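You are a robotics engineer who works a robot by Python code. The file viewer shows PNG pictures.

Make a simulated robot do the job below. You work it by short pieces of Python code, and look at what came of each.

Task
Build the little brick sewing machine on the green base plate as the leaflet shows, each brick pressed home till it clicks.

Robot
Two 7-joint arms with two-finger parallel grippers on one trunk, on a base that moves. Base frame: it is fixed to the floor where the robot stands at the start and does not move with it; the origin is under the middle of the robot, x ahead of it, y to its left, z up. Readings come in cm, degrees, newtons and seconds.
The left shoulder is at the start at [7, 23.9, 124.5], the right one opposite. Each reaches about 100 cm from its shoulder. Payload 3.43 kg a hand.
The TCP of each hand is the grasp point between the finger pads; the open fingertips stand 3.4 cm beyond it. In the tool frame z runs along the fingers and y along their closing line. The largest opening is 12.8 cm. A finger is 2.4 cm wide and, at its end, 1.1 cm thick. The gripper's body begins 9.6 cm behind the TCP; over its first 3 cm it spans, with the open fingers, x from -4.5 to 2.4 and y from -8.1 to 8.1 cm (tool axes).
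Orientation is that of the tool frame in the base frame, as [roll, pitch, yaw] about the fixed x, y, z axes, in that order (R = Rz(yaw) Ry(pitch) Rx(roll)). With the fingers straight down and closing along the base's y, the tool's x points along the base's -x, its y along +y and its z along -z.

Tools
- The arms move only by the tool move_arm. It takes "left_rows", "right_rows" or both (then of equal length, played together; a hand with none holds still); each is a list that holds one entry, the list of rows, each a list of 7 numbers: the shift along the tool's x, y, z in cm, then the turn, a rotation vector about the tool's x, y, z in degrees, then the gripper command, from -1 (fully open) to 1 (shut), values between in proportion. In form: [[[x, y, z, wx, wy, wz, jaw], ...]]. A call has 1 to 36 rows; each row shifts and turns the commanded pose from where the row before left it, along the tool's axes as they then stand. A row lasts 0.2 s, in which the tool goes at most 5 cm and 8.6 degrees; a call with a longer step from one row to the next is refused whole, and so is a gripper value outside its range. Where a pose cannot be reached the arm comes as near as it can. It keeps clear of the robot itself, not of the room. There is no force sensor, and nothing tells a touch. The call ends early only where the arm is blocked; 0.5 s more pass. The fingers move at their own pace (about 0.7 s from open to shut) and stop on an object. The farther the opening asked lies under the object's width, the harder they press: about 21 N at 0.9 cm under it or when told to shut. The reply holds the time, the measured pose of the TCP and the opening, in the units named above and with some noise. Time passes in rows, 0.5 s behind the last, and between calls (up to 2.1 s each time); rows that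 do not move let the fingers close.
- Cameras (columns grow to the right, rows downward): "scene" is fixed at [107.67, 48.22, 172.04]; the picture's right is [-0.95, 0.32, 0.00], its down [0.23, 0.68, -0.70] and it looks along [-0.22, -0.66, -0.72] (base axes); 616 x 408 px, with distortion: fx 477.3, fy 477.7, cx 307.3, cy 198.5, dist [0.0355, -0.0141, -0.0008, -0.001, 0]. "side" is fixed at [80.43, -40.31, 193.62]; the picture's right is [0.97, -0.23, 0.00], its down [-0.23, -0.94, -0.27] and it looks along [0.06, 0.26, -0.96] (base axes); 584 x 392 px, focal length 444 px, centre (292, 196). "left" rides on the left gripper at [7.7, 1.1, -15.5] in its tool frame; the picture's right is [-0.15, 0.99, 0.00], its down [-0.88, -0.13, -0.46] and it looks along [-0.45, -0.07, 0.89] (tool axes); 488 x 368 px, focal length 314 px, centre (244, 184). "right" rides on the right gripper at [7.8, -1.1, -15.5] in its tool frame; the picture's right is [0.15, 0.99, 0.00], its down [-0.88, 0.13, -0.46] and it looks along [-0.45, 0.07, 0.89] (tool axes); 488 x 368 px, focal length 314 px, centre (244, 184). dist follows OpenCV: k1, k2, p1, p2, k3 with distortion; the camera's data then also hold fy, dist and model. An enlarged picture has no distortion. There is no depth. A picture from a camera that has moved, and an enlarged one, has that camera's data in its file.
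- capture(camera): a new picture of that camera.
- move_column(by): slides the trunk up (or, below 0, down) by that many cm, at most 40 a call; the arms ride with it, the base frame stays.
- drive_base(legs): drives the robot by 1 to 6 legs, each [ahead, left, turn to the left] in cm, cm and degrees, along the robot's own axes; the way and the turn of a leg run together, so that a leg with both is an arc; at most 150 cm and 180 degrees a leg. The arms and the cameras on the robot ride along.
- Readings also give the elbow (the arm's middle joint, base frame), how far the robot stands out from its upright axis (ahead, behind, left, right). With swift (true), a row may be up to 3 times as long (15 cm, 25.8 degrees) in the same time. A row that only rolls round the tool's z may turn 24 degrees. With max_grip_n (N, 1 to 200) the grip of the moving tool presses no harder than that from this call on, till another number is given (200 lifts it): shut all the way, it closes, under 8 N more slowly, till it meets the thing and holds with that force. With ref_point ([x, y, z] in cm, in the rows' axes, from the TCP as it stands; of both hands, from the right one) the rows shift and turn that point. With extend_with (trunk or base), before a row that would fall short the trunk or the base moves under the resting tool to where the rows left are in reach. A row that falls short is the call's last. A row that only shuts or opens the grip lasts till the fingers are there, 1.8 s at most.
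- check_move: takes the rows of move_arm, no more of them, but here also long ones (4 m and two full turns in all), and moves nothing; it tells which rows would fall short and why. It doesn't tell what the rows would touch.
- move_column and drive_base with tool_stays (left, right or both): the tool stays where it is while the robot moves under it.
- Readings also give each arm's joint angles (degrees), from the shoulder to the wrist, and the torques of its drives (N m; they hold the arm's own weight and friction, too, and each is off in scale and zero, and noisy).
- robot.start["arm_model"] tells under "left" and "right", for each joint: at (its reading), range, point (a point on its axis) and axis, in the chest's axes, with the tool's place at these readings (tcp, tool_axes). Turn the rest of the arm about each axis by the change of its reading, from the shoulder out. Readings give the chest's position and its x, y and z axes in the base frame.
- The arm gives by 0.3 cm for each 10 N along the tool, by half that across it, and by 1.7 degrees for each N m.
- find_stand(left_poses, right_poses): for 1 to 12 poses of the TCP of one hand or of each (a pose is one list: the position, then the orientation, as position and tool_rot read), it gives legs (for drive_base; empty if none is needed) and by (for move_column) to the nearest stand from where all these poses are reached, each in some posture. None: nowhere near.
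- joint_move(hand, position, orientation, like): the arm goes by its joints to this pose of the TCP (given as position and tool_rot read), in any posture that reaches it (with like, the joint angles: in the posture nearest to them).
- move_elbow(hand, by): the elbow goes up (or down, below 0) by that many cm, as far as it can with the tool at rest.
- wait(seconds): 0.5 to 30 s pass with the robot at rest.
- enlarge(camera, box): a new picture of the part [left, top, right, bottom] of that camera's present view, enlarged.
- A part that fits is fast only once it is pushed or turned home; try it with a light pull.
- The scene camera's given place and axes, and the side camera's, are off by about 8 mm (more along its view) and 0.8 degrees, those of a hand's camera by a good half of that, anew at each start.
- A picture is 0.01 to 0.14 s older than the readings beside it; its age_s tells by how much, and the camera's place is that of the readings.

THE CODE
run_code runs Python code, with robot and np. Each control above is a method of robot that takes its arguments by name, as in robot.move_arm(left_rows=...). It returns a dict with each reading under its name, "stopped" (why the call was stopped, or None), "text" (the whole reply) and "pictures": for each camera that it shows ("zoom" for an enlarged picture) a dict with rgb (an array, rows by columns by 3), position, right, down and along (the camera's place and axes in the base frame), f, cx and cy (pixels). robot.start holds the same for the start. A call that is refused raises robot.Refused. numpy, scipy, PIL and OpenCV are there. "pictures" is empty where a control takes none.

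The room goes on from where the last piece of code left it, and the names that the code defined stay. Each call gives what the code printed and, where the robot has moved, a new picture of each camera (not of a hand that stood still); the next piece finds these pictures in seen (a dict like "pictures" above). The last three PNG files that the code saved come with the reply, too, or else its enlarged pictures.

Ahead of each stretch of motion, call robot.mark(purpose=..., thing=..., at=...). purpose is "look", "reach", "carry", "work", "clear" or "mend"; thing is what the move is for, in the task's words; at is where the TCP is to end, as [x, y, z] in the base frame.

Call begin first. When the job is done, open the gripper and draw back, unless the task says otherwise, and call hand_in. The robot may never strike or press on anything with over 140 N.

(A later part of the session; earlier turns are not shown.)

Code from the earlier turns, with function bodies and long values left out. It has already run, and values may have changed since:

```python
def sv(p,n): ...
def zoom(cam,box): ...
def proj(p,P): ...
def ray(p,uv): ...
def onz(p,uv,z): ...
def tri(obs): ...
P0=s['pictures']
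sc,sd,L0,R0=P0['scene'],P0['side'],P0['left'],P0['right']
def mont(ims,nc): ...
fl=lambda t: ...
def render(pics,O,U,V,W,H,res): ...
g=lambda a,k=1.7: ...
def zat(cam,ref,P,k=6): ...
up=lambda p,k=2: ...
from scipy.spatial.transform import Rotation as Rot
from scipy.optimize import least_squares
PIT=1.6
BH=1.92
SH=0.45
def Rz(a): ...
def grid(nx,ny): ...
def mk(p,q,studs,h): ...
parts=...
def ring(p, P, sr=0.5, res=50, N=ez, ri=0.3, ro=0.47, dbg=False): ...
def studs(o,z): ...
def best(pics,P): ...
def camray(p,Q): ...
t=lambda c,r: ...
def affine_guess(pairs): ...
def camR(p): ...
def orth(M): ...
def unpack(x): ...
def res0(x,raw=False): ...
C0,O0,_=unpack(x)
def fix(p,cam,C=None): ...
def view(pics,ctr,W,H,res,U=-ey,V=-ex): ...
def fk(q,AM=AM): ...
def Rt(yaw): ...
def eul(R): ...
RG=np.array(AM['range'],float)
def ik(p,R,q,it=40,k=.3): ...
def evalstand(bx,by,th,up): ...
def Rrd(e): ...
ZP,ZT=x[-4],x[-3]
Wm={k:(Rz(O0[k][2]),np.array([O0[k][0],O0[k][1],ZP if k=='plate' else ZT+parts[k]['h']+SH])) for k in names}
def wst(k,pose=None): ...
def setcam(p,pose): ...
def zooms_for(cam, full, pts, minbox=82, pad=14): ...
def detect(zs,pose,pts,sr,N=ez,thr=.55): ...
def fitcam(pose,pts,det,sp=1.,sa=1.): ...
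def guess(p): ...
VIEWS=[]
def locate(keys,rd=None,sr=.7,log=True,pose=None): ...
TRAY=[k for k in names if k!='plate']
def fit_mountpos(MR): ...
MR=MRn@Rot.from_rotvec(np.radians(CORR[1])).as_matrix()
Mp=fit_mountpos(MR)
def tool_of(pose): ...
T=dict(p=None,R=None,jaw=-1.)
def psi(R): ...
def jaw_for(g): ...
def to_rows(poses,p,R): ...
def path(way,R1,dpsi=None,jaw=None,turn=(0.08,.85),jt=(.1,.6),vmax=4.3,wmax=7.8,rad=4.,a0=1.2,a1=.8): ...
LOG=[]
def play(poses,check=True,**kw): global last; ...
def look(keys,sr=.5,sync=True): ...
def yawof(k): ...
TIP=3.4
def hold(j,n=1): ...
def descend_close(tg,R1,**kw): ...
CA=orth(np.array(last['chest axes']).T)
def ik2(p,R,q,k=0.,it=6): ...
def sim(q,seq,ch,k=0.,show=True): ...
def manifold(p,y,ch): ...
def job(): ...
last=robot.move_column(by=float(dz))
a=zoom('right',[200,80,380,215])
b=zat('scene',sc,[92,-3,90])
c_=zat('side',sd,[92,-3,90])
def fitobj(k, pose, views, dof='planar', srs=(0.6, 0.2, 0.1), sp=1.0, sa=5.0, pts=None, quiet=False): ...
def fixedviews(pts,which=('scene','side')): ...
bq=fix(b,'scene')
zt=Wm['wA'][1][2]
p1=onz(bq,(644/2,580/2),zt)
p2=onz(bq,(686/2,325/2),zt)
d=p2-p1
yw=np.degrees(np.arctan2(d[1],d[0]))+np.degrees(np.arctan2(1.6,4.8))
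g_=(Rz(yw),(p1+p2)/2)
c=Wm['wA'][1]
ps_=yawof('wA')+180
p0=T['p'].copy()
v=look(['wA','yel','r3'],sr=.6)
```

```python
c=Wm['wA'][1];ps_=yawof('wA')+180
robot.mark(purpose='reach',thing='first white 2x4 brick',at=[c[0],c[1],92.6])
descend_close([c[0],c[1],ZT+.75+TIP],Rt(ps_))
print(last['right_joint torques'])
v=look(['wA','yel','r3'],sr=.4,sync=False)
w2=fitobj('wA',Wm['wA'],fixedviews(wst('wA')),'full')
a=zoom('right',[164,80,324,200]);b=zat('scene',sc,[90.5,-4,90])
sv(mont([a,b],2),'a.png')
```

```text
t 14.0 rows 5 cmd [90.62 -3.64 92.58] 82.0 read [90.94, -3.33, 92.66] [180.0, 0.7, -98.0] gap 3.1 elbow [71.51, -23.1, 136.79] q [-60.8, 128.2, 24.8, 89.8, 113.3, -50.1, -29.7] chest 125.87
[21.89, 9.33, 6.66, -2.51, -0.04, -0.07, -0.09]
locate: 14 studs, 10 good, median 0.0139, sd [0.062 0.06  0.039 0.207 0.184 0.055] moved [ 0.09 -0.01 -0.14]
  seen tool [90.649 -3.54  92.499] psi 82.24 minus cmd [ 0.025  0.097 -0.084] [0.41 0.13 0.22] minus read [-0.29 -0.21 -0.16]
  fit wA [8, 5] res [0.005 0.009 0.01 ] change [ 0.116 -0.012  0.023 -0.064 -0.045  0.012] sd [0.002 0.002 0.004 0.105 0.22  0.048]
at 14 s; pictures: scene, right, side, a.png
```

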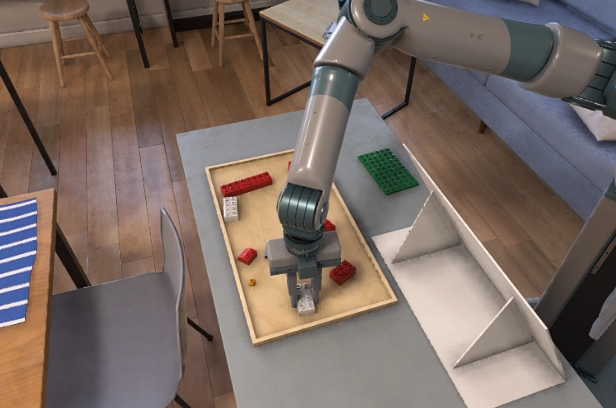

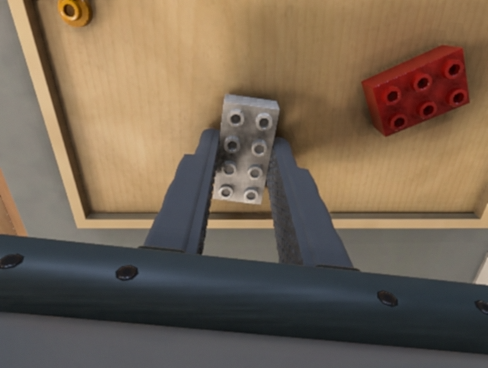

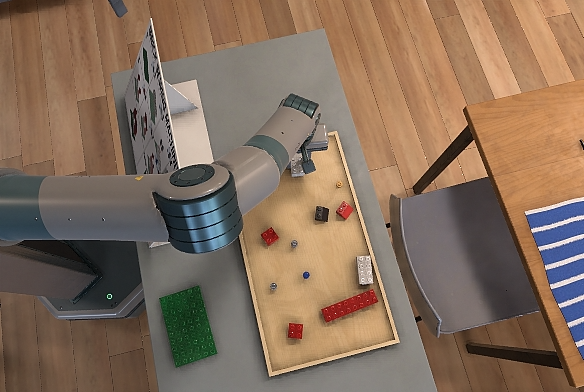

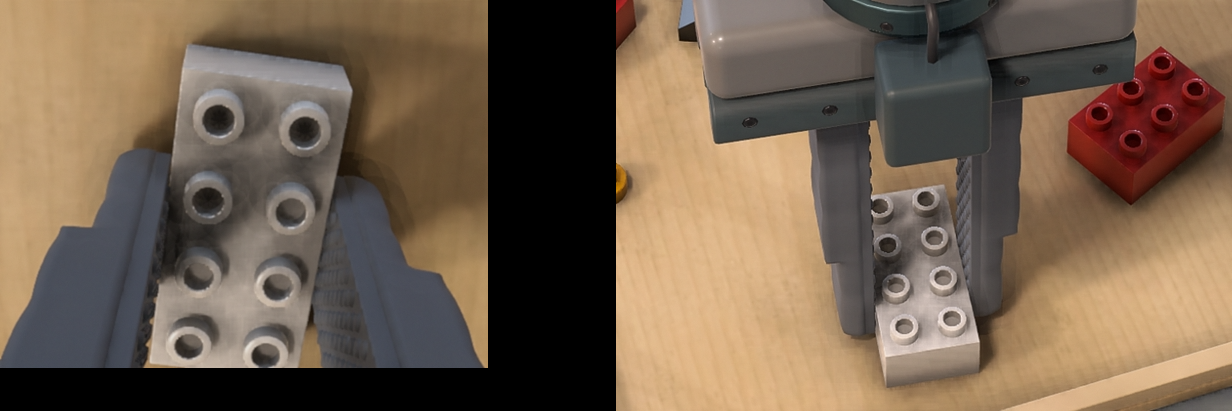

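```python
Wm['wA']=w2
v=look(['wA','yel','r3'],sr=.3,sync=False)
def inhand(k,v,wp): p,R=v['tool'];return R.T@wp[0],R.T@(wp[1]-p)
H=inhand('wA',v,w2);print('in hand',H[1].round(3),eul(H[0]).round(2))
def target(col,row,z_above,yaw=0.):
    R,o=Wm['plate'];return R@Rz(yaw),o+R@[(col-4.5)*PIT,(2.5-row)*PIT,z_above]
TG=dict(wA=(2.5,1.5,BH,0),wB=(6.5,1.5,BH,0),g1=(1,2,2*BH,0),g2=(2,1,2*BH,0),r3=(7,1.5,2*BH,0),r2a=(1.5,1.5,3*BH,0),r2b=(7.5,1.5,3*BH,0),r8=(4.5,1.5,4*BH,0),blue=(7,2,5*BH,0),rs=(1.5,1.5,5*BH,180),bs=(6.5,4.5,BH,-90),yel=(7,2,5*BH+.64,0))
def tool_for(wp,H): R=wp[0]@H[0].T;return wp[1]-R@H[1],R
LEAF=np.array([[66.4-15*u,y,114.4-25.5*u] for u in np.linspace(0,1,12) for y in np.linspace(-15.6,26.4,18)])
def segd(P,a,b):
    t_=np.clip((P-a)@(b-a)/((b-a)@(b-a)),0,1);return np.linalg.norm(P-a-t_[:,None]*(b-a),axis=1).min()
def predict(poses):
    q=np.array(last['right_joint angles']);ch=np.array(last['chest position']);cl=[99,99];em=0;dq=0;qs_=[]
    for p,R,_ in poses:
        q1,e,pts=ik2(CA.T@(p-ch),CA.T@R,q,1.,4);dq=max(dq,np.abs(q1-q).max());q=q1;Pw=ch+pts@CA.T;em=max(em,e);qs_.append(q)
        cl[0]=min(cl[0],segd(LEAF,Pw[1],Pw[3])-7,segd(LEAF,Pw[3],Pw[5])-6.5)
        Lt=(LEAF-p)@R;cl[1]=min(cl[1],np.linalg.norm(np.maximum(0,np.maximum(np.array([-7,-8.5,-26])-Lt,Lt-np.array([10,8.5,3.4]))),axis=1).min())
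    qs_=np.array(qs_);print('predict: rows',len(poses),'err',round(em,2),'max step',round(dq),'clear arm/hand',np.round(cl,1),'q end',q.round(0),'elbow',Pw[3].round(0),'margin',np.minimum(qs_-RG[:,0],RG[:,1]-qs_).min(0).round(0))
tp,tR=tool_for(target(*TG['wA']),H);print(tp,psi(tR),eul(tR))
hv=tp+[0,0,SH+.6]
ps=path([T['p']+[0,0,6],[79,-31,99.5],hv+[0,0,4.5],hv],Rt(psi(tR)),rad=[4,12,3.5],vmax=4.)
predict(ps)
print(robot.check_move(right_rows=[to_rows(ps,T['p'],T['R'])])['text'])
sv(a,'a.png')
```

```text
locate: 14 studs, 14 good, median 0.0069, sd [0.044 0.054 0.032 0.183 0.133 0.045] moved [0.03 0.2  0.15]
  seen tool [90.743 -3.58  92.667] psi 82.02 minus cmd [0.119 0.056 0.084] [-0.54 -0.32  0.01] minus read [-0.2  -0.25  0.01]
in hand [0.052 0.006 1.859] [179.65  -0.14  -0.01]
[ 58.45823951 -32.16523731  92.50659573] 94.28504477147924 [-179.65374503   -0.13567164  -85.71577514]
predict: rows 18 err 0.0 max step 23 clear arm/hand [11.4  6.2] q end [ 22. 124. -79. 136.  76. -32. -37.] elbow [ 46. -45. 146.] margin [  6.  18.  68.   7.  50.  43. 118.]
every row is in reach
at 14 s; pictures: scene, side, a.png
```

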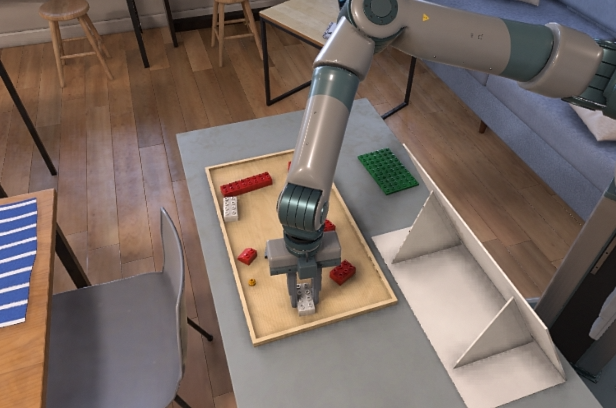

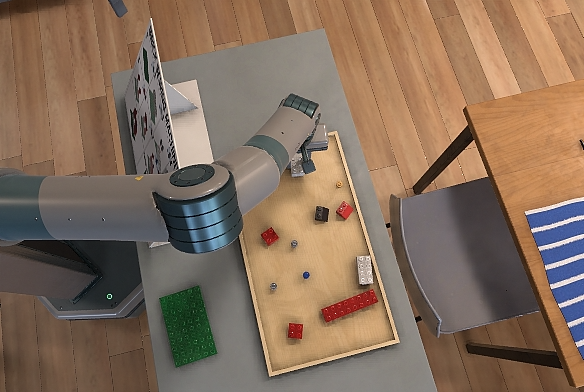

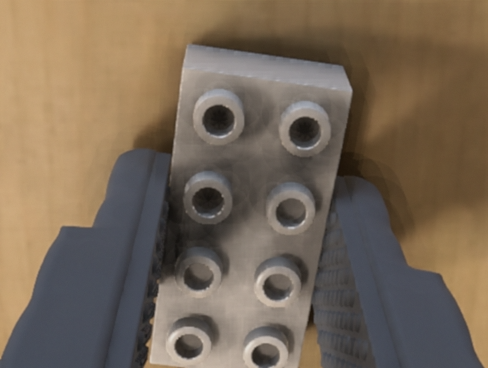

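```python
T['R']=Rrd(last['right_tool_rot'])
hv=tp+[0,0,SH+.8]
robot.mark(purpose='carry',thing='first white 2x4 brick',at=[*map(float,tp)])
ps=path([T['p']+[0,0,6],[79,-31,99.5],hv+[0,0,4.5],hv],Rt(psi(tR)),rad=[4,12,3.5],vmax=3.6,a1=.6)
play(ps)
v=look(['plate'],sr=.6,sync=False)
def heldfit(k,v,H,dof='full',use=('scene',)):
    p,R=v['tool'];g=(R@H[0],p+R@H[1]);pts=wst(k,g)
    zs=zooms_for('right',setcam(v['full'],v['pose']),pts)
    w1=fitobj(k,g,[(zs,v['pose'])],dof,srs=(.35,.15,.1),sp=.3,sa=2)
    w2=fitobj(k,w1,[(zs,v['pose'])]+fixedviews(pts,use),dof,srs=(.2,.1),sp=.3,sa=2)
    return w1,w2
def err(k,w):
    R,o=target(*TG[k]);Rp=Wm['plate'][0]
    return (Rp.T@(w[1]-o)).round(3),np.degrees(Rp.T@Rot.from_matrix(w[0]@R.T).as_rotvec()).round(2)
w1,w2=heldfit('wA',v,H);print(err('wA',w1),err('wA',w2));print('in hand',inhand('wA',v,w2)[1].round(3),eul(inhand('wA',v,w2)[0]).round(2))
a=zoom('right',[144,50,344,200]);b=zat('scene',sc,[58,-33,89]);sv(mont([a,b],2),'a.png')
```

```text
t 19.1 rows 20 cmd [ 58.46 -32.17  93.76] 94.3 read [58.52, -31.76, 93.86] [-180.0, 0.1, -85.9] gap 3.1 elbow [46.43, -44.82, 146.61] q [21.7, 124.5, -78.1, 137.1, 75.2, -32.1, -35.8] chest 126.05
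locate: 30 studs, 28 good, median 0.0038, sd [0.042 0.031 0.013 0.077 0.112 0.05 ] moved [0.07 0.05 0.1 ]
  seen tool [ 58.575 -32.075  93.866] psi 94.08 minus cmd [0.117 0.09  0.109] [ 0.11 -0.08 -0.21] minus read [ 0.05 -0.31  0.01]
  fit wA [8] res [0.004 0.004 0.01  0.018 0.017 0.014 0.003 0.011] change [-0.004 -0.004 -0.055  0.758 -0.502  0.046] sd [0.005 0.016 0.041 0.375 0.428 0.071]
  fit wA [8, 5] res [0.014 0.022 0.024] change [ 0.003 -0.017  0.055 -0.996  0.125  0.055] sd [0.002 0.003 0.006 0.204 0.323 0.055]
(array([-0.085,  0.11 ,  1.304]), array([ 0.29,  0.96, -0.16])) (array([-0.068,  0.112,  1.359]), array([ 0.1 , -0.02, -0.1 ]))
in hand [0.073 0.009 1.859] [-179.99    0.13   -0.11]
at 19 s; pictures: scene, right, side, a.png
```

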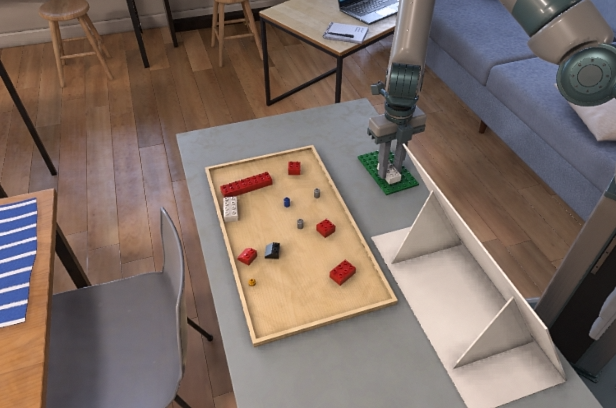

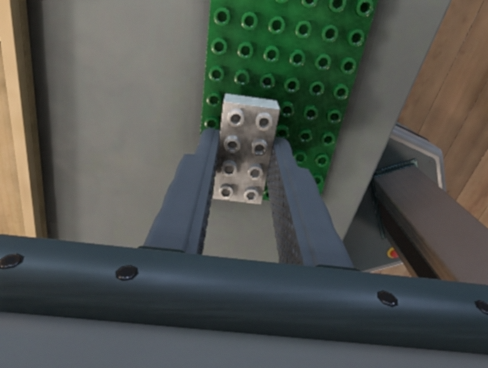

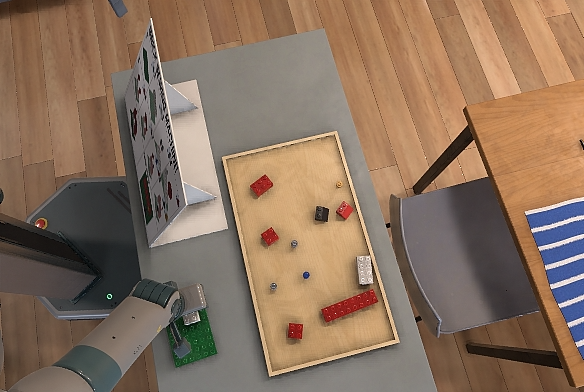

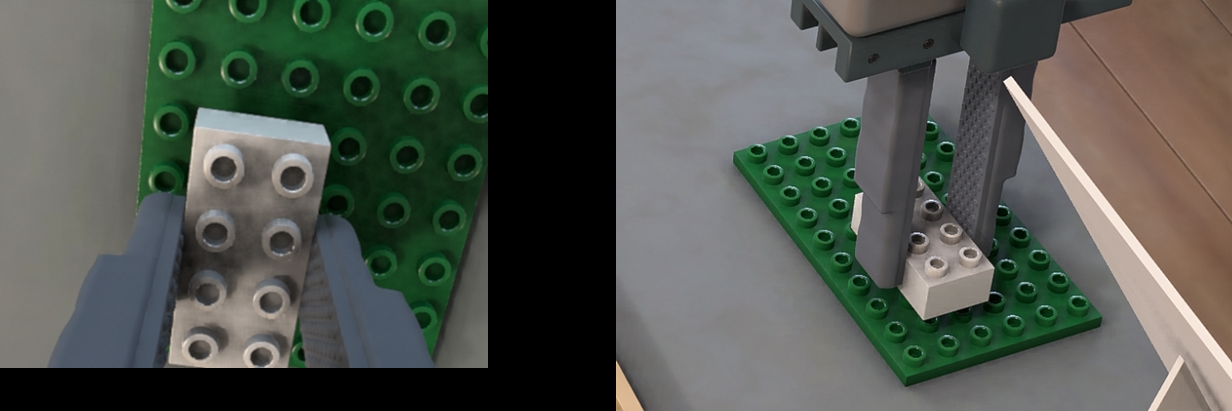

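```python
def shift(d,rv=None,n=3,jaw=None,**kw):
    p0,R0_=T['p'].copy(),T['R'].copy();rv=np.zeros(3) if rv is None else np.array(rv,float)
    return [(p0+np.array(d)*u,Rot.from_rotvec(np.radians(rv)*u).as_matrix()@R0_,T['jaw'] if jaw is None else jaw) for u in np.arange(1,n+1)/n]
def measure(k,keys=('plate',),dof='full',use=('scene',),sr=.4):
    v=look(list(keys),sr=sr,sync=False);w1,w2=heldfit(k,v,H,dof,use);e=err(k,w2)
    print('  ERR hand only',*err(k,w1),'| both',*e,'| in hand',inhand(k,v,w2)[1].round(3),'torques',last['right_joint torques']);return v,w2,e
Rp=Wm['plate'][0];e=err('wA',w2)
play(shift(Rp@[-e[0][0],-e[0][1],.56-e[0][2]],n=2))
v,w2,e=measure('wA')
a=zoom('right',[144,50,344,200]);b=zat('scene',sc,[58,-33,89]);sv(mont([a,b],2),'a.png')
```

```text
t 19.8 rows 2 cmd [ 58.35 -32.24  92.96] 94.3 read [58.53, -31.82, 93.02] [-180.0, 0.2, -85.9] gap 3.1 elbow [46.58, -45.17, 145.77] q [21.9, 123.5, -79.2, 136.9, 73.1, -31.9, -34.4] chest 126.05
locate: 26 studs, 25 good, median 0.0035, sd [0.045 0.035 0.014 0.091 0.125 0.057] moved [0.03 0.03 0.08]
  seen tool [ 58.43  -32.169  93.055] psi 94.08 minus cmd [0.078 0.072 0.097] [ 0.14 -0.1  -0.2 ] minus read [-0.1  -0.35  0.03]
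  fit wA [8] res [0.003 0.004 0.009 0.017 0.016 0.013 0.004 0.011] change [-0.005 -0.    -0.064  0.824 -0.439  0.049] sd [0.005 0.016 0.041 0.374 0.424 0.071]
  fit wA [8, 5] res [0.013 0.023 0.024] change [-0.    -0.019  0.062 -1.012  0.251  0.132] sd [0.002 0.003 0.007 0.185 0.311 0.067]
  ERR hand only [-0.007 -0.042  0.483] [ 0.26  1.06 -0.15] | both [ 0.012 -0.043  0.546] [-0.07  0.07 -0.02] | in hand [0.071 0.013 1.861] torques [-0.18, 20.36, 3.53, 1.28, -0.01, -0.1, -0.03]
at 20 s; pictures: scene, right, side, a.png
```

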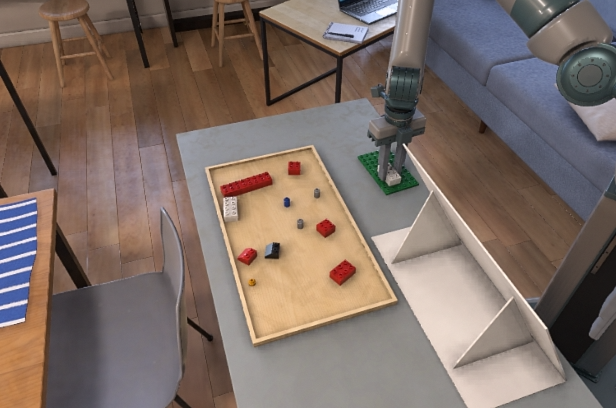

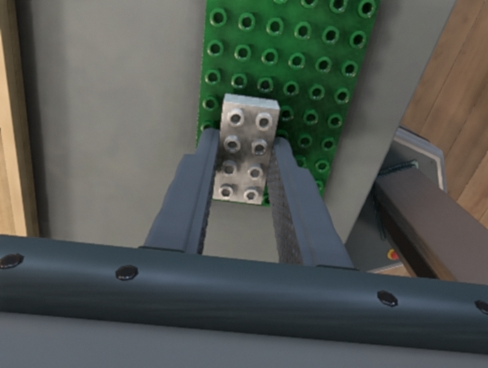

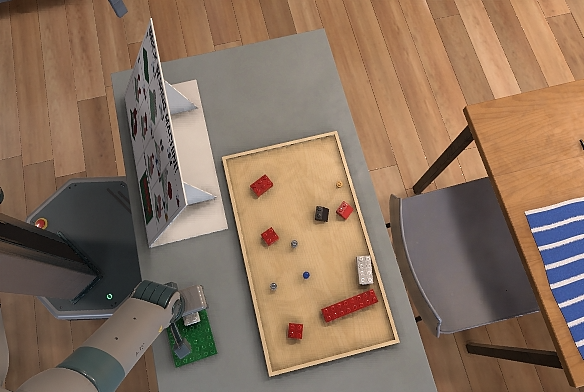

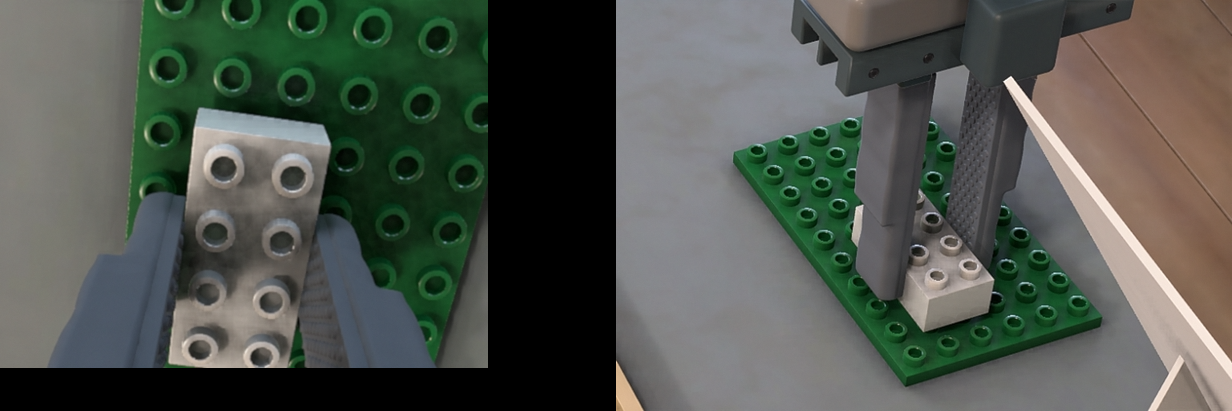

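```python
robot.mark(purpose='work',thing='first white 2x4 brick',at=[*map(float,tp)])
tq0=np.array(last['right_joint torques'])
play(shift(Rp@[-.01,.035,-.546-.5],n=4))
v,w2,e=measure('wA')
def force(tq0):
    q=np.array(last['right_joint angles']);pp,RR,pts,axs=fk(q);J=np.cross(axs,pp-pts)/100
    return (CA@np.linalg.lstsq(J[:6],(np.array(last['right_joint torques'])-tq0)[:6],rcond=None)[0]).round(1)
print('force',force(tq0))
a=zoom('right',[144,50,344,200]);b=zat('scene',sc,[58,-33,89]);sv(mont([a,b],2),'a.png')
```

```text
t 21.1 rows 4 cmd [ 58.39 -32.23  91.91] 94.3 read [58.59, -31.82, 92.63] [-179.7, 0.0, -85.9] gap 3.1 elbow [47.05, -45.57, 145.07] q [22.2, 122.6, -79.7, 136.6, 71.2, -32.2, -32.9] chest 126.12
locate: 25 studs, 25 good, median 0.0030, sd [0.043 0.037 0.013 0.099 0.123 0.055] moved [-0.03  0.12  0.67]
  seen tool [ 58.452 -32.119  92.567] psi 94.13 minus cmd [0.066 0.11  0.655] [-0.06 -0.29 -0.16] minus read [-0.14 -0.3  -0.06]
  fit wA [8] res [0.003 0.004 0.009 0.017 0.016 0.012 0.003 0.011] change [-0.005 -0.    -0.06   0.772 -0.463  0.056] sd [0.004 0.016 0.041 0.373 0.422 0.07 ]
  fit wA [8, 5] res [0.016 0.026 0.027] change [-0.003 -0.016  0.055 -0.968  0.296  0.198] sd [0.002 0.003 0.007 0.186 0.301 0.073]
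  ERR hand only [-0.048 -0.01   0.   ] [ 0.46  0.79 -0.1 ] | both [-0.032 -0.014  0.055] [ 0.09 -0.16  0.1 ] | in hand [0.068 0.016 1.864] torques [-2.45, 15.62, 1.91, 1.7, 0.2, 0.02, 0.03]
force [ -1.    1.1 -14. ]
at 21 s; pictures: scene, right, side, a.png
```

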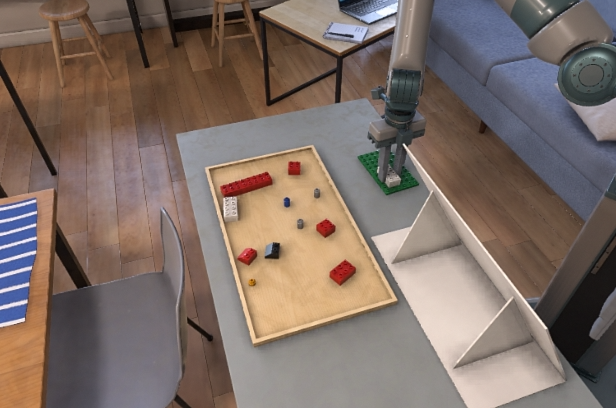

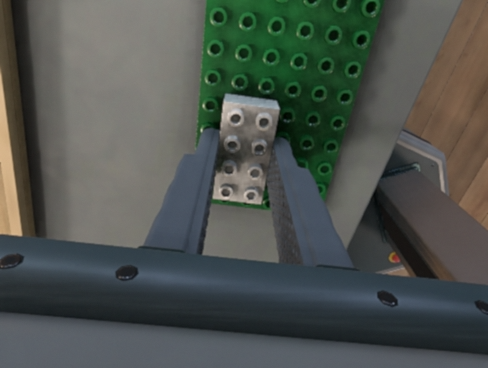

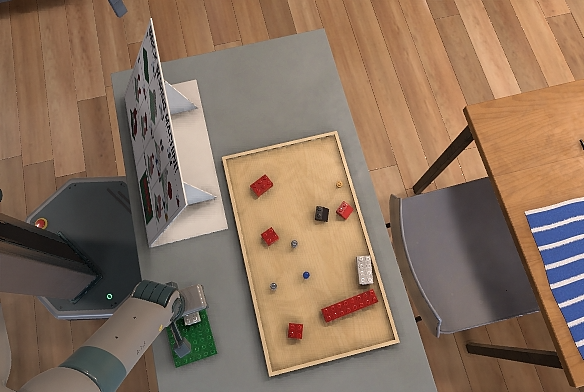

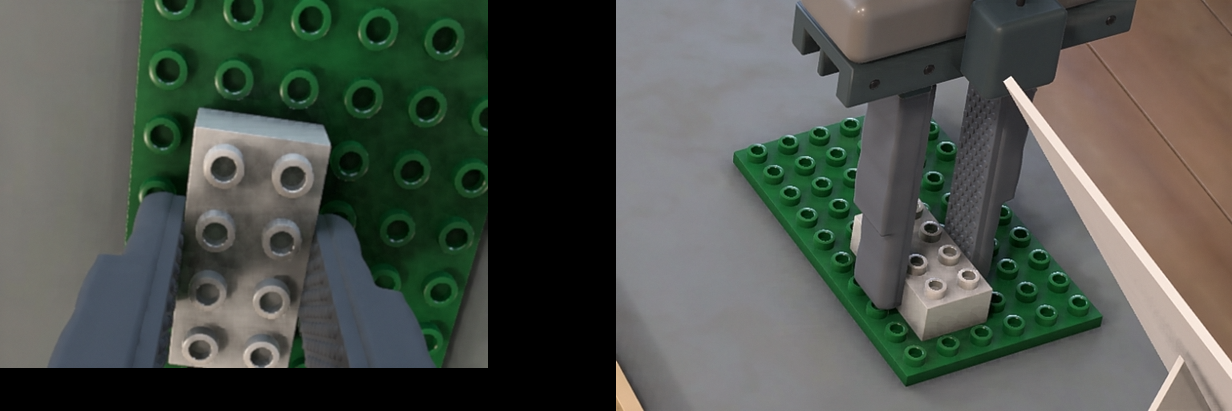

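```python
play(shift([0,0,-.45],n=2))
v,w2,e=measure('wA');print('force',force(tq0))
a=zoom('right',[144,50,344,200]);b=zat('scene',sc,[58,-33,89]);sv(mont([a,b],2),'a.png')
```

```text
t 21.8 rows 2 cmd [ 58.39 -32.23  91.46] 94.3 read [58.6, -31.8, 92.51] [-179.7, 0.0, -85.9] gap 3.11 elbow [47.08, -45.37, 144.98] q [22.0, 122.4, -79.8, 136.3, 71.3, -32.0, -33.0] chest 126.15
locate: 15 studs, 2 good, median 0.0663, sd [0.055 0.078 0.031 0.259 0.155 0.06 ] moved [ 2.94  3.11 -0.65]
  seen tool [ 58.709 -31.68   90.321] psi 93.53 minus cmd [ 0.323  0.549 -1.14 ] [-9.35  9.55  0.02] minus read [ 0.11  0.12 -2.19]
  fit wA [8] res [0.004 0.003 0.009 0.015 0.014 0.009 0.003 0.01 ] change [ 0.    -0.027 -0.031  1.52  -0.203 -0.105] sd [0.011 0.009 0.041 0.365 0.423 0.108]
  fit wA [8, 0] res [0.004 0.003 0.009 0.015 0.014 0.009 0.003 0.01 ] change [-0.002  0.001 -0.006  0.06  -0.015 -0.013] sd [0.011 0.009 0.041 0.368 0.426 0.107]
  ERR hand only [-0.166 -0.055 -2.158] [-10.26  -6.97  -0.  ] | both [-0.168 -0.056 -2.164] [-10.24  -6.91  -0.01] | in hand [0.072 0.003 1.9  ] torques [-3.48, 10.11, 0.12, 2.76, 0.49, 0.38, -0.09]
force [ -1.9   3.9 -28.3]
at 22 s; pictures: scene, side, a.png
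```

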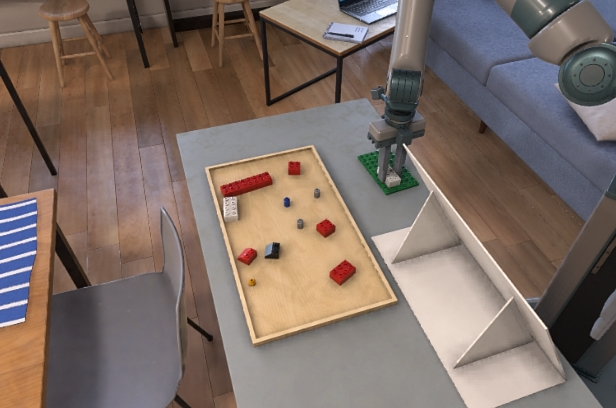

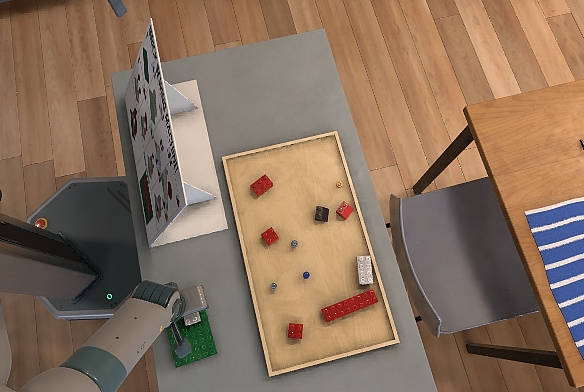

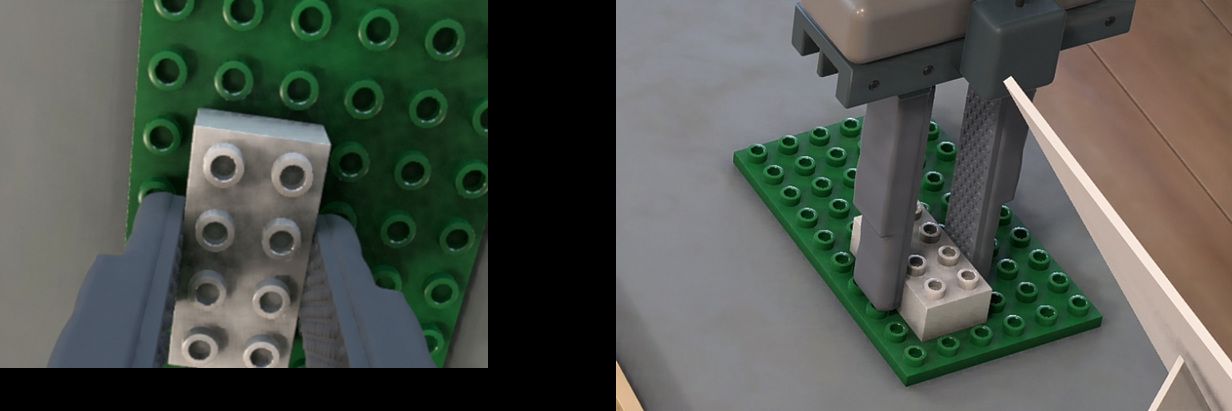

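```python
VIEWS.pop()
OFF=np.array([-.12,-.28,0.])
def look(keys,sr=.45,sync=False):
    p_=np.array(last['right_position'])+OFF;R_=Rrd(last['right_tool_rot'])
    v=locate(keys,last,sr,pose=(p_+R_@Mp,R_@MR));p,R=tool_of(v['pose']);v['tool']=(p,R);v['cmd']=dict(T)
    print('  seen tool',p.round(3),'psi',round(psi(R),2),'minus cmd',(p-T['p']).round(3),np.degrees(Rot.from_matrix(R@T['R'].T).as_rotvec()).round(2),'minus read',(p-last['right_position']).round(2),np.degrees(Rot.from_matrix(R@R_.T).as_rotvec()).round(2))
    if sync: T['p']=p
    return v
v,w2,e=measure('wA')
pl=fitobj('plate',Wm['plate'],fixedviews(wst('plate')),'full',srs=(.2,.1))
sv(mont([a,b],2),'a.png')
```

```text
locate: 25 studs, 25 good, median 0.0028, sd [0.042 0.037 0.013 0.101 0.122 0.055] moved [-0.05 -0.06 -0.02]
  seen tool [ 58.449 -32.13   92.492] psi 94.05 minus cmd [0.063 0.099 1.03 ] [ 0.04 -0.34 -0.23] minus read [-0.15 -0.33 -0.02] [ 0.02 -0.04 -0.05]
  fit wA [8] res [0.004 0.003 0.009 0.015 0.014 0.009 0.003 0.01 ] change [ 0.006 -0.022 -0.034  1.513 -0.213  0.126] sd [0.004 0.015 0.04  0.374 0.423 0.07 ]
  fit wA [8, 5] res [0.015 0.024 0.035] change [-0.004 -0.011  0.042 -0.915  0.364  0.196] sd [0.002 0.003 0.007 0.199 0.325 0.076]
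  ERR hand only [-0.019 -0.003 -0.049] [ 0.31  1.64 -0.1 ] | both [-0.008 -0.007 -0.007] [-0.12  0.76  0.09] | in hand [0.085 0.006 1.851] torques [-3.48, 10.11, 0.12, 2.76, 0.49, 0.38, -0.09]
  fit plate [29, 25] res [0.004 0.011 0.016] change [-0.02  -0.013  0.003 -0.042  0.072  0.089] sd [0.001 0.001 0.002 0.018 0.027 0.01 ]
at 22 s; pictures: a.png
```

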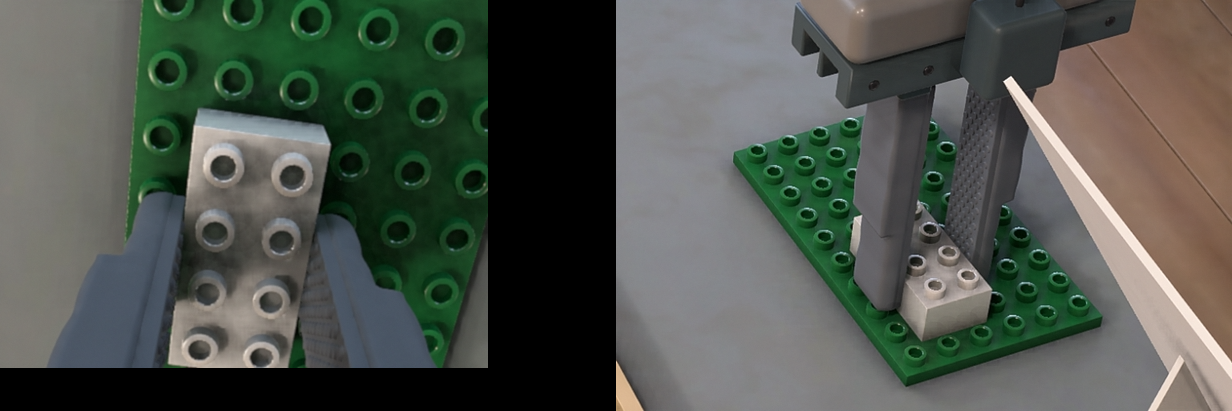

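```python
play(shift([0,0,.93+.22],n=3))
print('force',force(tq0))
pl=fitobj('plate',Wm['plate'],fixedviews(wst('plate')),'full',srs=(.4,.2,.1))
v,w2,e=measure('wA')
a=zoom('right',[144,50,344,200]);b=zat('scene',sc,[58,-33,89]);sv(mont([a,b],2),'a.png')
```

```text
t 23.0 rows 3 cmd [ 58.39 -32.23  92.61] 94.3 read [58.51, -31.77, 92.61] [-180.0, 0.4, -85.8] gap 3.08 elbow [47.23, -44.91, 145.53] q [21.8, 123.0, -79.5, 136.8, 71.9, -31.8, -33.4] chest 126.08
force [-0.7  0.7  5.8]
  fit plate [29, 25] res [0.004 0.008 0.019] change [-0.058  0.017  0.154  0.229  0.149  0.068] sd [0.001 0.001 0.002 0.017 0.027 0.01 ]
locate: 25 studs, 25 good, median 0.0032, sd [0.042 0.036 0.013 0.097 0.12  0.054] moved [ 0.    0.04 -0.06]
  seen tool [ 58.463 -32.125  92.488] psi 94.07 minus cmd [ 0.077  0.104 -0.124] [-0.05 -0.16 -0.22] minus read [-0.05 -0.36 -0.12] [-0.45 -0.19 -0.13]
  fit wA [8] res [0.003 0.003 0.009 0.016 0.011 0.008 0.003 0.012] change [-0.001 -0.025 -0.03   1.647 -0.237  0.098] sd [0.005 0.016 0.041 0.384 0.424 0.074]
  fit wA [8, 5] res [0.021 0.101 0.104] change [ 0.015 -0.07   0.185 -1.572  0.022  0.119] sd [0.003 0.002 0.004 0.127 0.218 0.068]
  ERR hand only [-0.017 -0.001 -0.049] [ 0.17  1.7  -0.12] | both [0.053 0.008 0.136] [0.03 0.14 0.  ] | in hand [ 0.148 -0.001  1.704] torques [-0.46, 21.78, 4.82, 1.96, 0.17, -0.08, -0.07]
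at 23 s; pictures: scene, side, a.png
```

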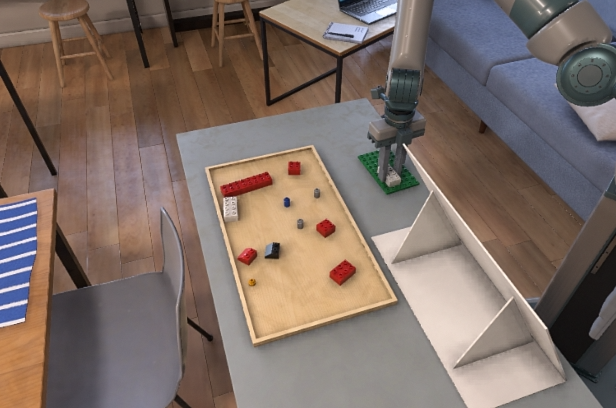

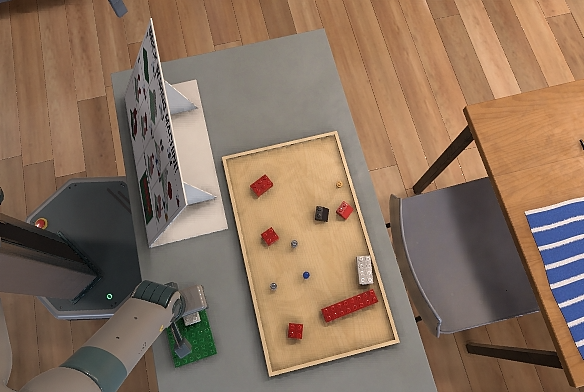

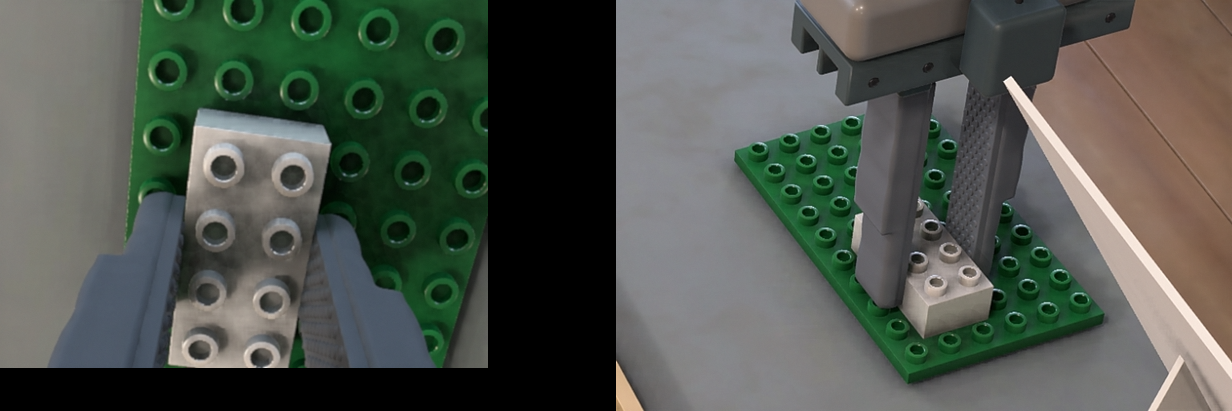

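```python
def release(down,gap,thing):
    robot.mark(purpose='clear',thing=thing,at=[*map(float,T['p']+[0,0,4])])
    ps=shift([0,0,-down],n=1);return play(ps+[(ps[-1][0],ps[-1][1],jaw_for(gap))])
def go(way,R1,**kw):
    ps=path(way,R1,**kw);predict(ps);return play(ps)
PLACED=[]
def placed(k):
    PLACED.append(k)
    if k in TRAY: TRAY.remove(k)
def replate(which=('scene','side')):
    Wm['plate']=fitobj('plate',Wm['plate'],fixedviews(wst('plate'),which),'planar',srs=(.5,.2,.1))
    for k in PLACED: Wm[k]=target(*TG[k])
release(.18,5.0,'first white 2x4 brick');placed('wA')
c=Wm['wB'][1];ps_=yawof('wB')+180
robot.mark(purpose='reach',thing='second white 2x4 brick',at=[c[0],c[1],92.8])
go([T['p']+[0,0,6],[c[0],c[1],100],[c[0],c[1],95.6]],Rt(ps_),rad=[4,4],jaw=jaw_for(4.8))
v=look(['wB','r8','blue','r2b','g2','rs','bs'])
replate();w=fitobj('wA',Wm['wA'],fixedviews(wst('wA')),'full',srs=(.2,.1));print(err('wA',w))
a=zoom('right',[144,50,344,200]);b=zat('scene',sc,[58,-33,89]);sv(mont([a,b],2),'a.png')
```

```text
t 24.2 rows 2 cmd [ 58.39 -32.23  92.43] 94.3 read [58.51, -31.81, 92.44] [179.9, 0.4, -85.8] gap 5.0 elbow [47.41, -45.4, 145.56] q [21.7, 122.6, -79.5, 136.5, 71.8, -31.8, -33.3] chest 126.1
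predict: rows 16 err 0.09 max step 30 clear arm/hand [12.1  9. ] q end [-64. 113.  24.  52. 126. -66. -75.] elbow [ 68. -33. 131.] margin [ 2. 17. 69.  7. 38. 41. 97.]
t 29.1 rows 16 cmd [ 99.61 -33.21  95.6 ] 79.6 read [99.77, -32.93, 95.51] [179.8, 0.3, -100.6] gap 4.78 elbow [65.81, -34.63, 115.22] q [43.8, 66.9, -20.0, 54.1, 61.3, -100.0, -72.1] chest 125.79
locate: 20 studs, 20 good, median 0.0023, sd [0.022 0.028 0.012 0.079 0.058 0.029] moved [0.06 0.1  0.08]
  seen tool [ 99.675 -33.161  95.567] psi 79.38 minus cmd [ 0.069  0.053 -0.033] [ 0.14  0.3  -0.2 ] minus read [-0.1  -0.23  0.06] [-0.19  0.16 -0.02]
  fit plate [46, 18] res [0.007 0.01  0.017] change [-0.127 -0.02   0.499] sd [0.001 0.001 0.008]
  fit wA [8, 0] res [0.001 0.001 0.003 0.001 0.005 0.    0.002 0.   ] change [ 0.107  0.17   0.176  0.094  0.1   -0.066] sd [0.09  0.148 0.15  0.132 0.174 0.088]
(array([-0.161,  0.121,  0.176]), array([-0.09,  0.1 , -0.07]))
at 29 s; pictures: scene, right, side, a.png
```

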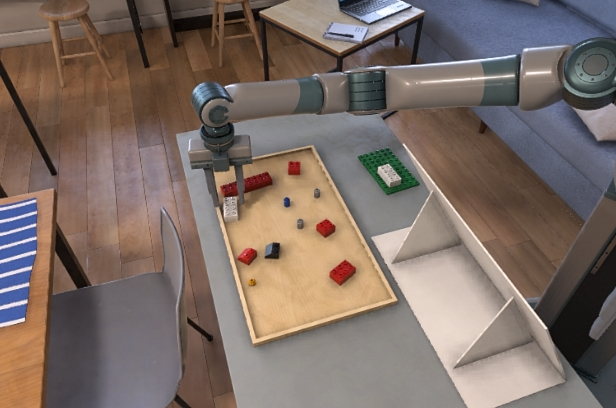

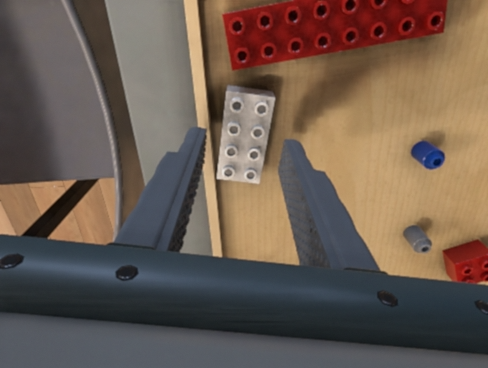

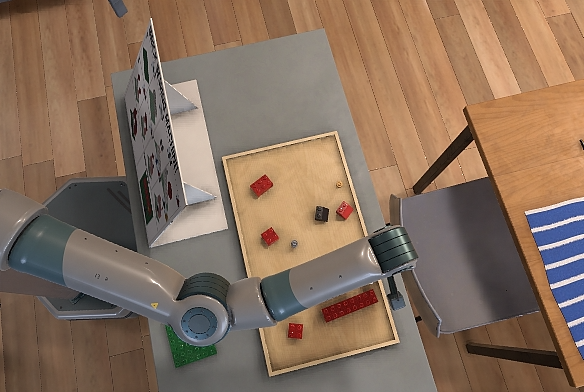

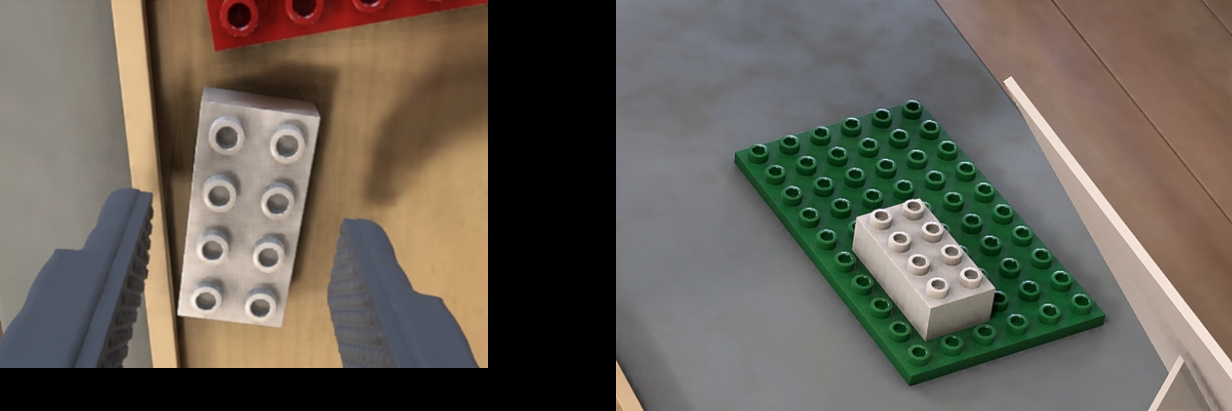

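```python
def grasp(k,v,psi_,tipz=.75,off=(0,0),keys=None,dof='z'):
    global H
    c=Wm[k][1];T['p']=v['tool'][0].copy()
    descend_close([c[0]+off[0],c[1]+off[1],ZT+tipz+TIP],Rt(psi_))
    others=keys or [j for j in TRAY if j!=k]
    R_=Rrd(last['right_tool_rot']);p_=T['p']
    # the part in the hand, from the hand camera alone (tool frame = camera mount)
    full=robot.capture(camera='right')['pictures']['right'];cp=(p_+R_@Mp,R_@MR);pts=wst(k)
    zs=zooms_for('right',setcam(full,cp),pts)
    w=fitobj(k,Wm[k],[(zs,cp)],'planar',srs=(.4,.15,.1))
    H=(R_.T@w[0],R_.T@(w[1]-p_));print('  in hand',H[1].round(3),eul(H[0]).round(2))
grasp('wB',v,ps_,.95)
a=zoom('right',[144,50,344,200]);b=zat('scene',sc,Wm['wB'][1]);sv(mont([a,b],2),'a.png')
```

```text
t 30.9 rows 4 cmd [ 99.61 -33.21  92.78] 79.6 read [99.49, -32.88, 92.97] [-180.0, 0.2, -100.7] gap 3.03 elbow [65.36, -34.51, 114.0] q [41.0, 66.2, -19.6, 53.6, 61.6, -97.1, -72.1] chest 125.79
  fit wB [8] res [0.014 0.015 0.013 0.016 0.007 0.018 0.028 0.02 ] change [-0.014 -0.119 -0.079] sd [0.003 0.003 0.084]
  in hand [ 0.127 -0.008  1.98 ] [180.    0.2  -0.2]
at 31 s; pictures: scene, right, side, a.png
```

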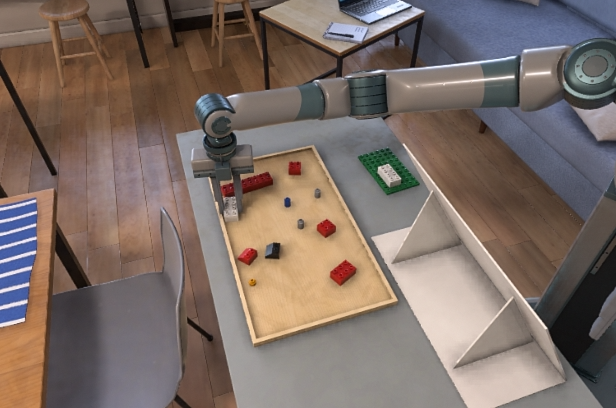

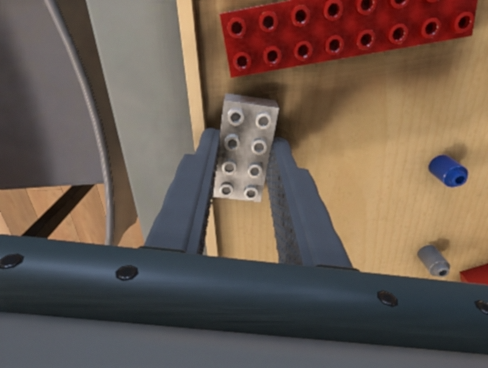

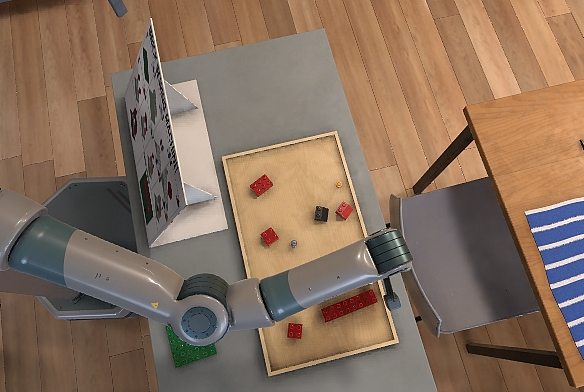

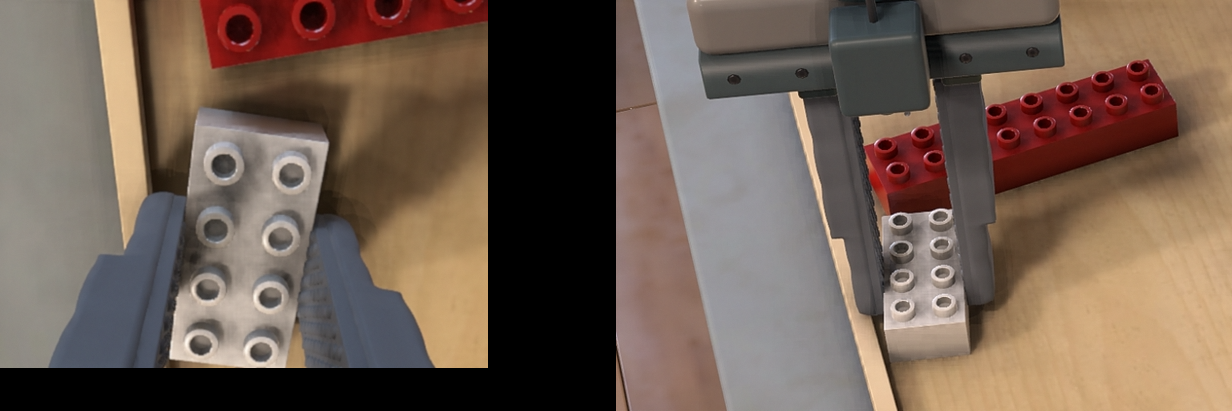

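```python
def carry(k,thing,via,hover=1.25,side=(0,0),lift=6.,above=4.5,dpsi=None,turn=(.1,.85),vmax=3.8):
    tp,tR=tool_for(target(*TG[k]),H);Rp=Wm['plate'][0]
    robot.mark(purpose='carry',thing=thing,at=[*map(float,tp)])
    hv=tp+Rp@[side[0],side[1],hover]-BIAS
    way=[T['p']+[0,0,lift]]+via+[hv+[0,0,above],hv]
    go(way,Rt(psi(tR)),rad=[4]+[12]*len(via)+[3.],vmax=vmax,a1=.6,dpsi=dpsi,turn=turn)
BIAS=np.zeros(3)
def pics(P=None):
    a=zoom('right',[144,50,344,200]);b=zat('scene',sc,Wm['plate'][1]+[1,0,3] if P is None else P);sv(mont([a,b],2),'a.png')
def visible_plate():
    S=wst('plate');keep=[]
    for n,P in enumerate(S):
        i,j=divmod(n,6);row=5-j
        if row in(1,2) and (('wA' in PLACED and 1<=i<=4) or ('wB' in PLACED and 5<=i<=8)): continue
        keep.append(P)
    return np.array(keep)
carry('wB','second white 2x4 brick',[],side=(.35,0),above=5)
v,w2,e=measure('wB',[visible_plate(),'wA'])
for k in TRAY:
    if k!='wB': Wm[k]=fitobj(k,Wm[k],fixedviews(wst(k)),'planar',srs=(.5,.2,.1))
pics()
```

```text
predict: rows 18 err 0.0 max step 30 clear arm/hand [ 8.3 13.8] q end [ 16. 128. -83. 128.  93. -22. -61.] elbow [ 47. -43. 149.] margin [57. 14. 64. 15. 46. 13. 98.]
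t 35.8 rows 18 cmd [ 58.86 -38.84  93.88] 94.6 read [58.89, -38.6, 93.95] [179.8, 0.2, -85.7] gap 3.03 elbow [42.81, -45.8, 146.61] q [28.7, 127.7, -86.9, 128.7, 90.4, -31.1, -59.2] chest 125.78
locate: 23 studs, 23 good, median 0.0050, sd [0.029 0.017 0.014 0.053 0.075 0.025] moved [0.09 0.06 0.01]
  seen tool [ 58.864 -38.839  93.952] psi 94.27 minus cmd [ 0.007 -0.002  0.074] [ 0.11  0.2  -0.33] minus read [-0.03 -0.24  0.  ] [-0.07 -0.01 -0.03]
  fit wB [8] res [0.004 0.001 0.011 0.017 0.011 0.015 0.004 0.01 ] change [-0.027  0.083 -0.245  1.404 -0.121 -0.061] sd [0.005 0.016 0.043 0.394 0.442 0.074]
  fit wB [8, 5] res [0.015 0.024 0.028] change [ 0.009 -0.021  0.042 -1.294  0.163  0.013] sd [0.002 0.003 0.004 0.185 0.275 0.055]
  ERR hand only [ 0.269 -0.021  1.079] [ 0.04  1.32 -0.39] | both [ 0.291 -0.013  1.121] [-0.23  0.04 -0.38] | in hand [0.063 0.003 2.183] torques [-2.82, 20.34, 4.7, -0.57, 0.14, -0.09, -0.09]
  fit r8 [16, 16] res [0.003 0.006 0.007] change [-0.128  0.022 -0.119] sd [0.001 0.001 0.016]
  fit r3 [6, 6] res [0.003 0.005 0.007] change [-0.051  0.066 -0.085] sd [0.002 0.002 0.06 ]
  fit r2a [4, 4] res [0.005 0.007 0.007 0.004 0.007 0.009 0.006 0.001] change [-0.083  0.064 -0.173] sd [0.002 0.002 0.113]
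  fit r2b [4, 4] res [0.011 0.008 0.008 0.005 0.012 0.003 0.008 0.007] change [-0.12   0.05  -0.116] sd [0.002 0.002 0.116]
  fit rs [2, 0] res [0.001 0.001] change [-0.084  0.018 -0.039] sd [0.005 0.005 0.281]
  fit bs [2, 0] res [0.001 0.001] change [-0.084  0.027 -0.048] sd [0.004 0.006 0.254]
  fit g1 [1, 1] res [0.005 0.005] change [-0.093  0.053  0.   ] sd [0.004 0.004 5.   ]
  fit g2 [1, 1] res [0.008 0.005] change [-0.11   0.048  0.   ] sd [0.004 0.005 5.   ]
  fit blue [1, 1] res [0.004 0.004] change [-0.107  0.043  0.   ] sd [0.004 0.004 5.   ]
  fit yel [1, 0] res [0.] change [-0.086  0.006  0.   ] sd [0.005 0.006 5.   ]
at 36 s; pictures: scene, right, side, a.png
```

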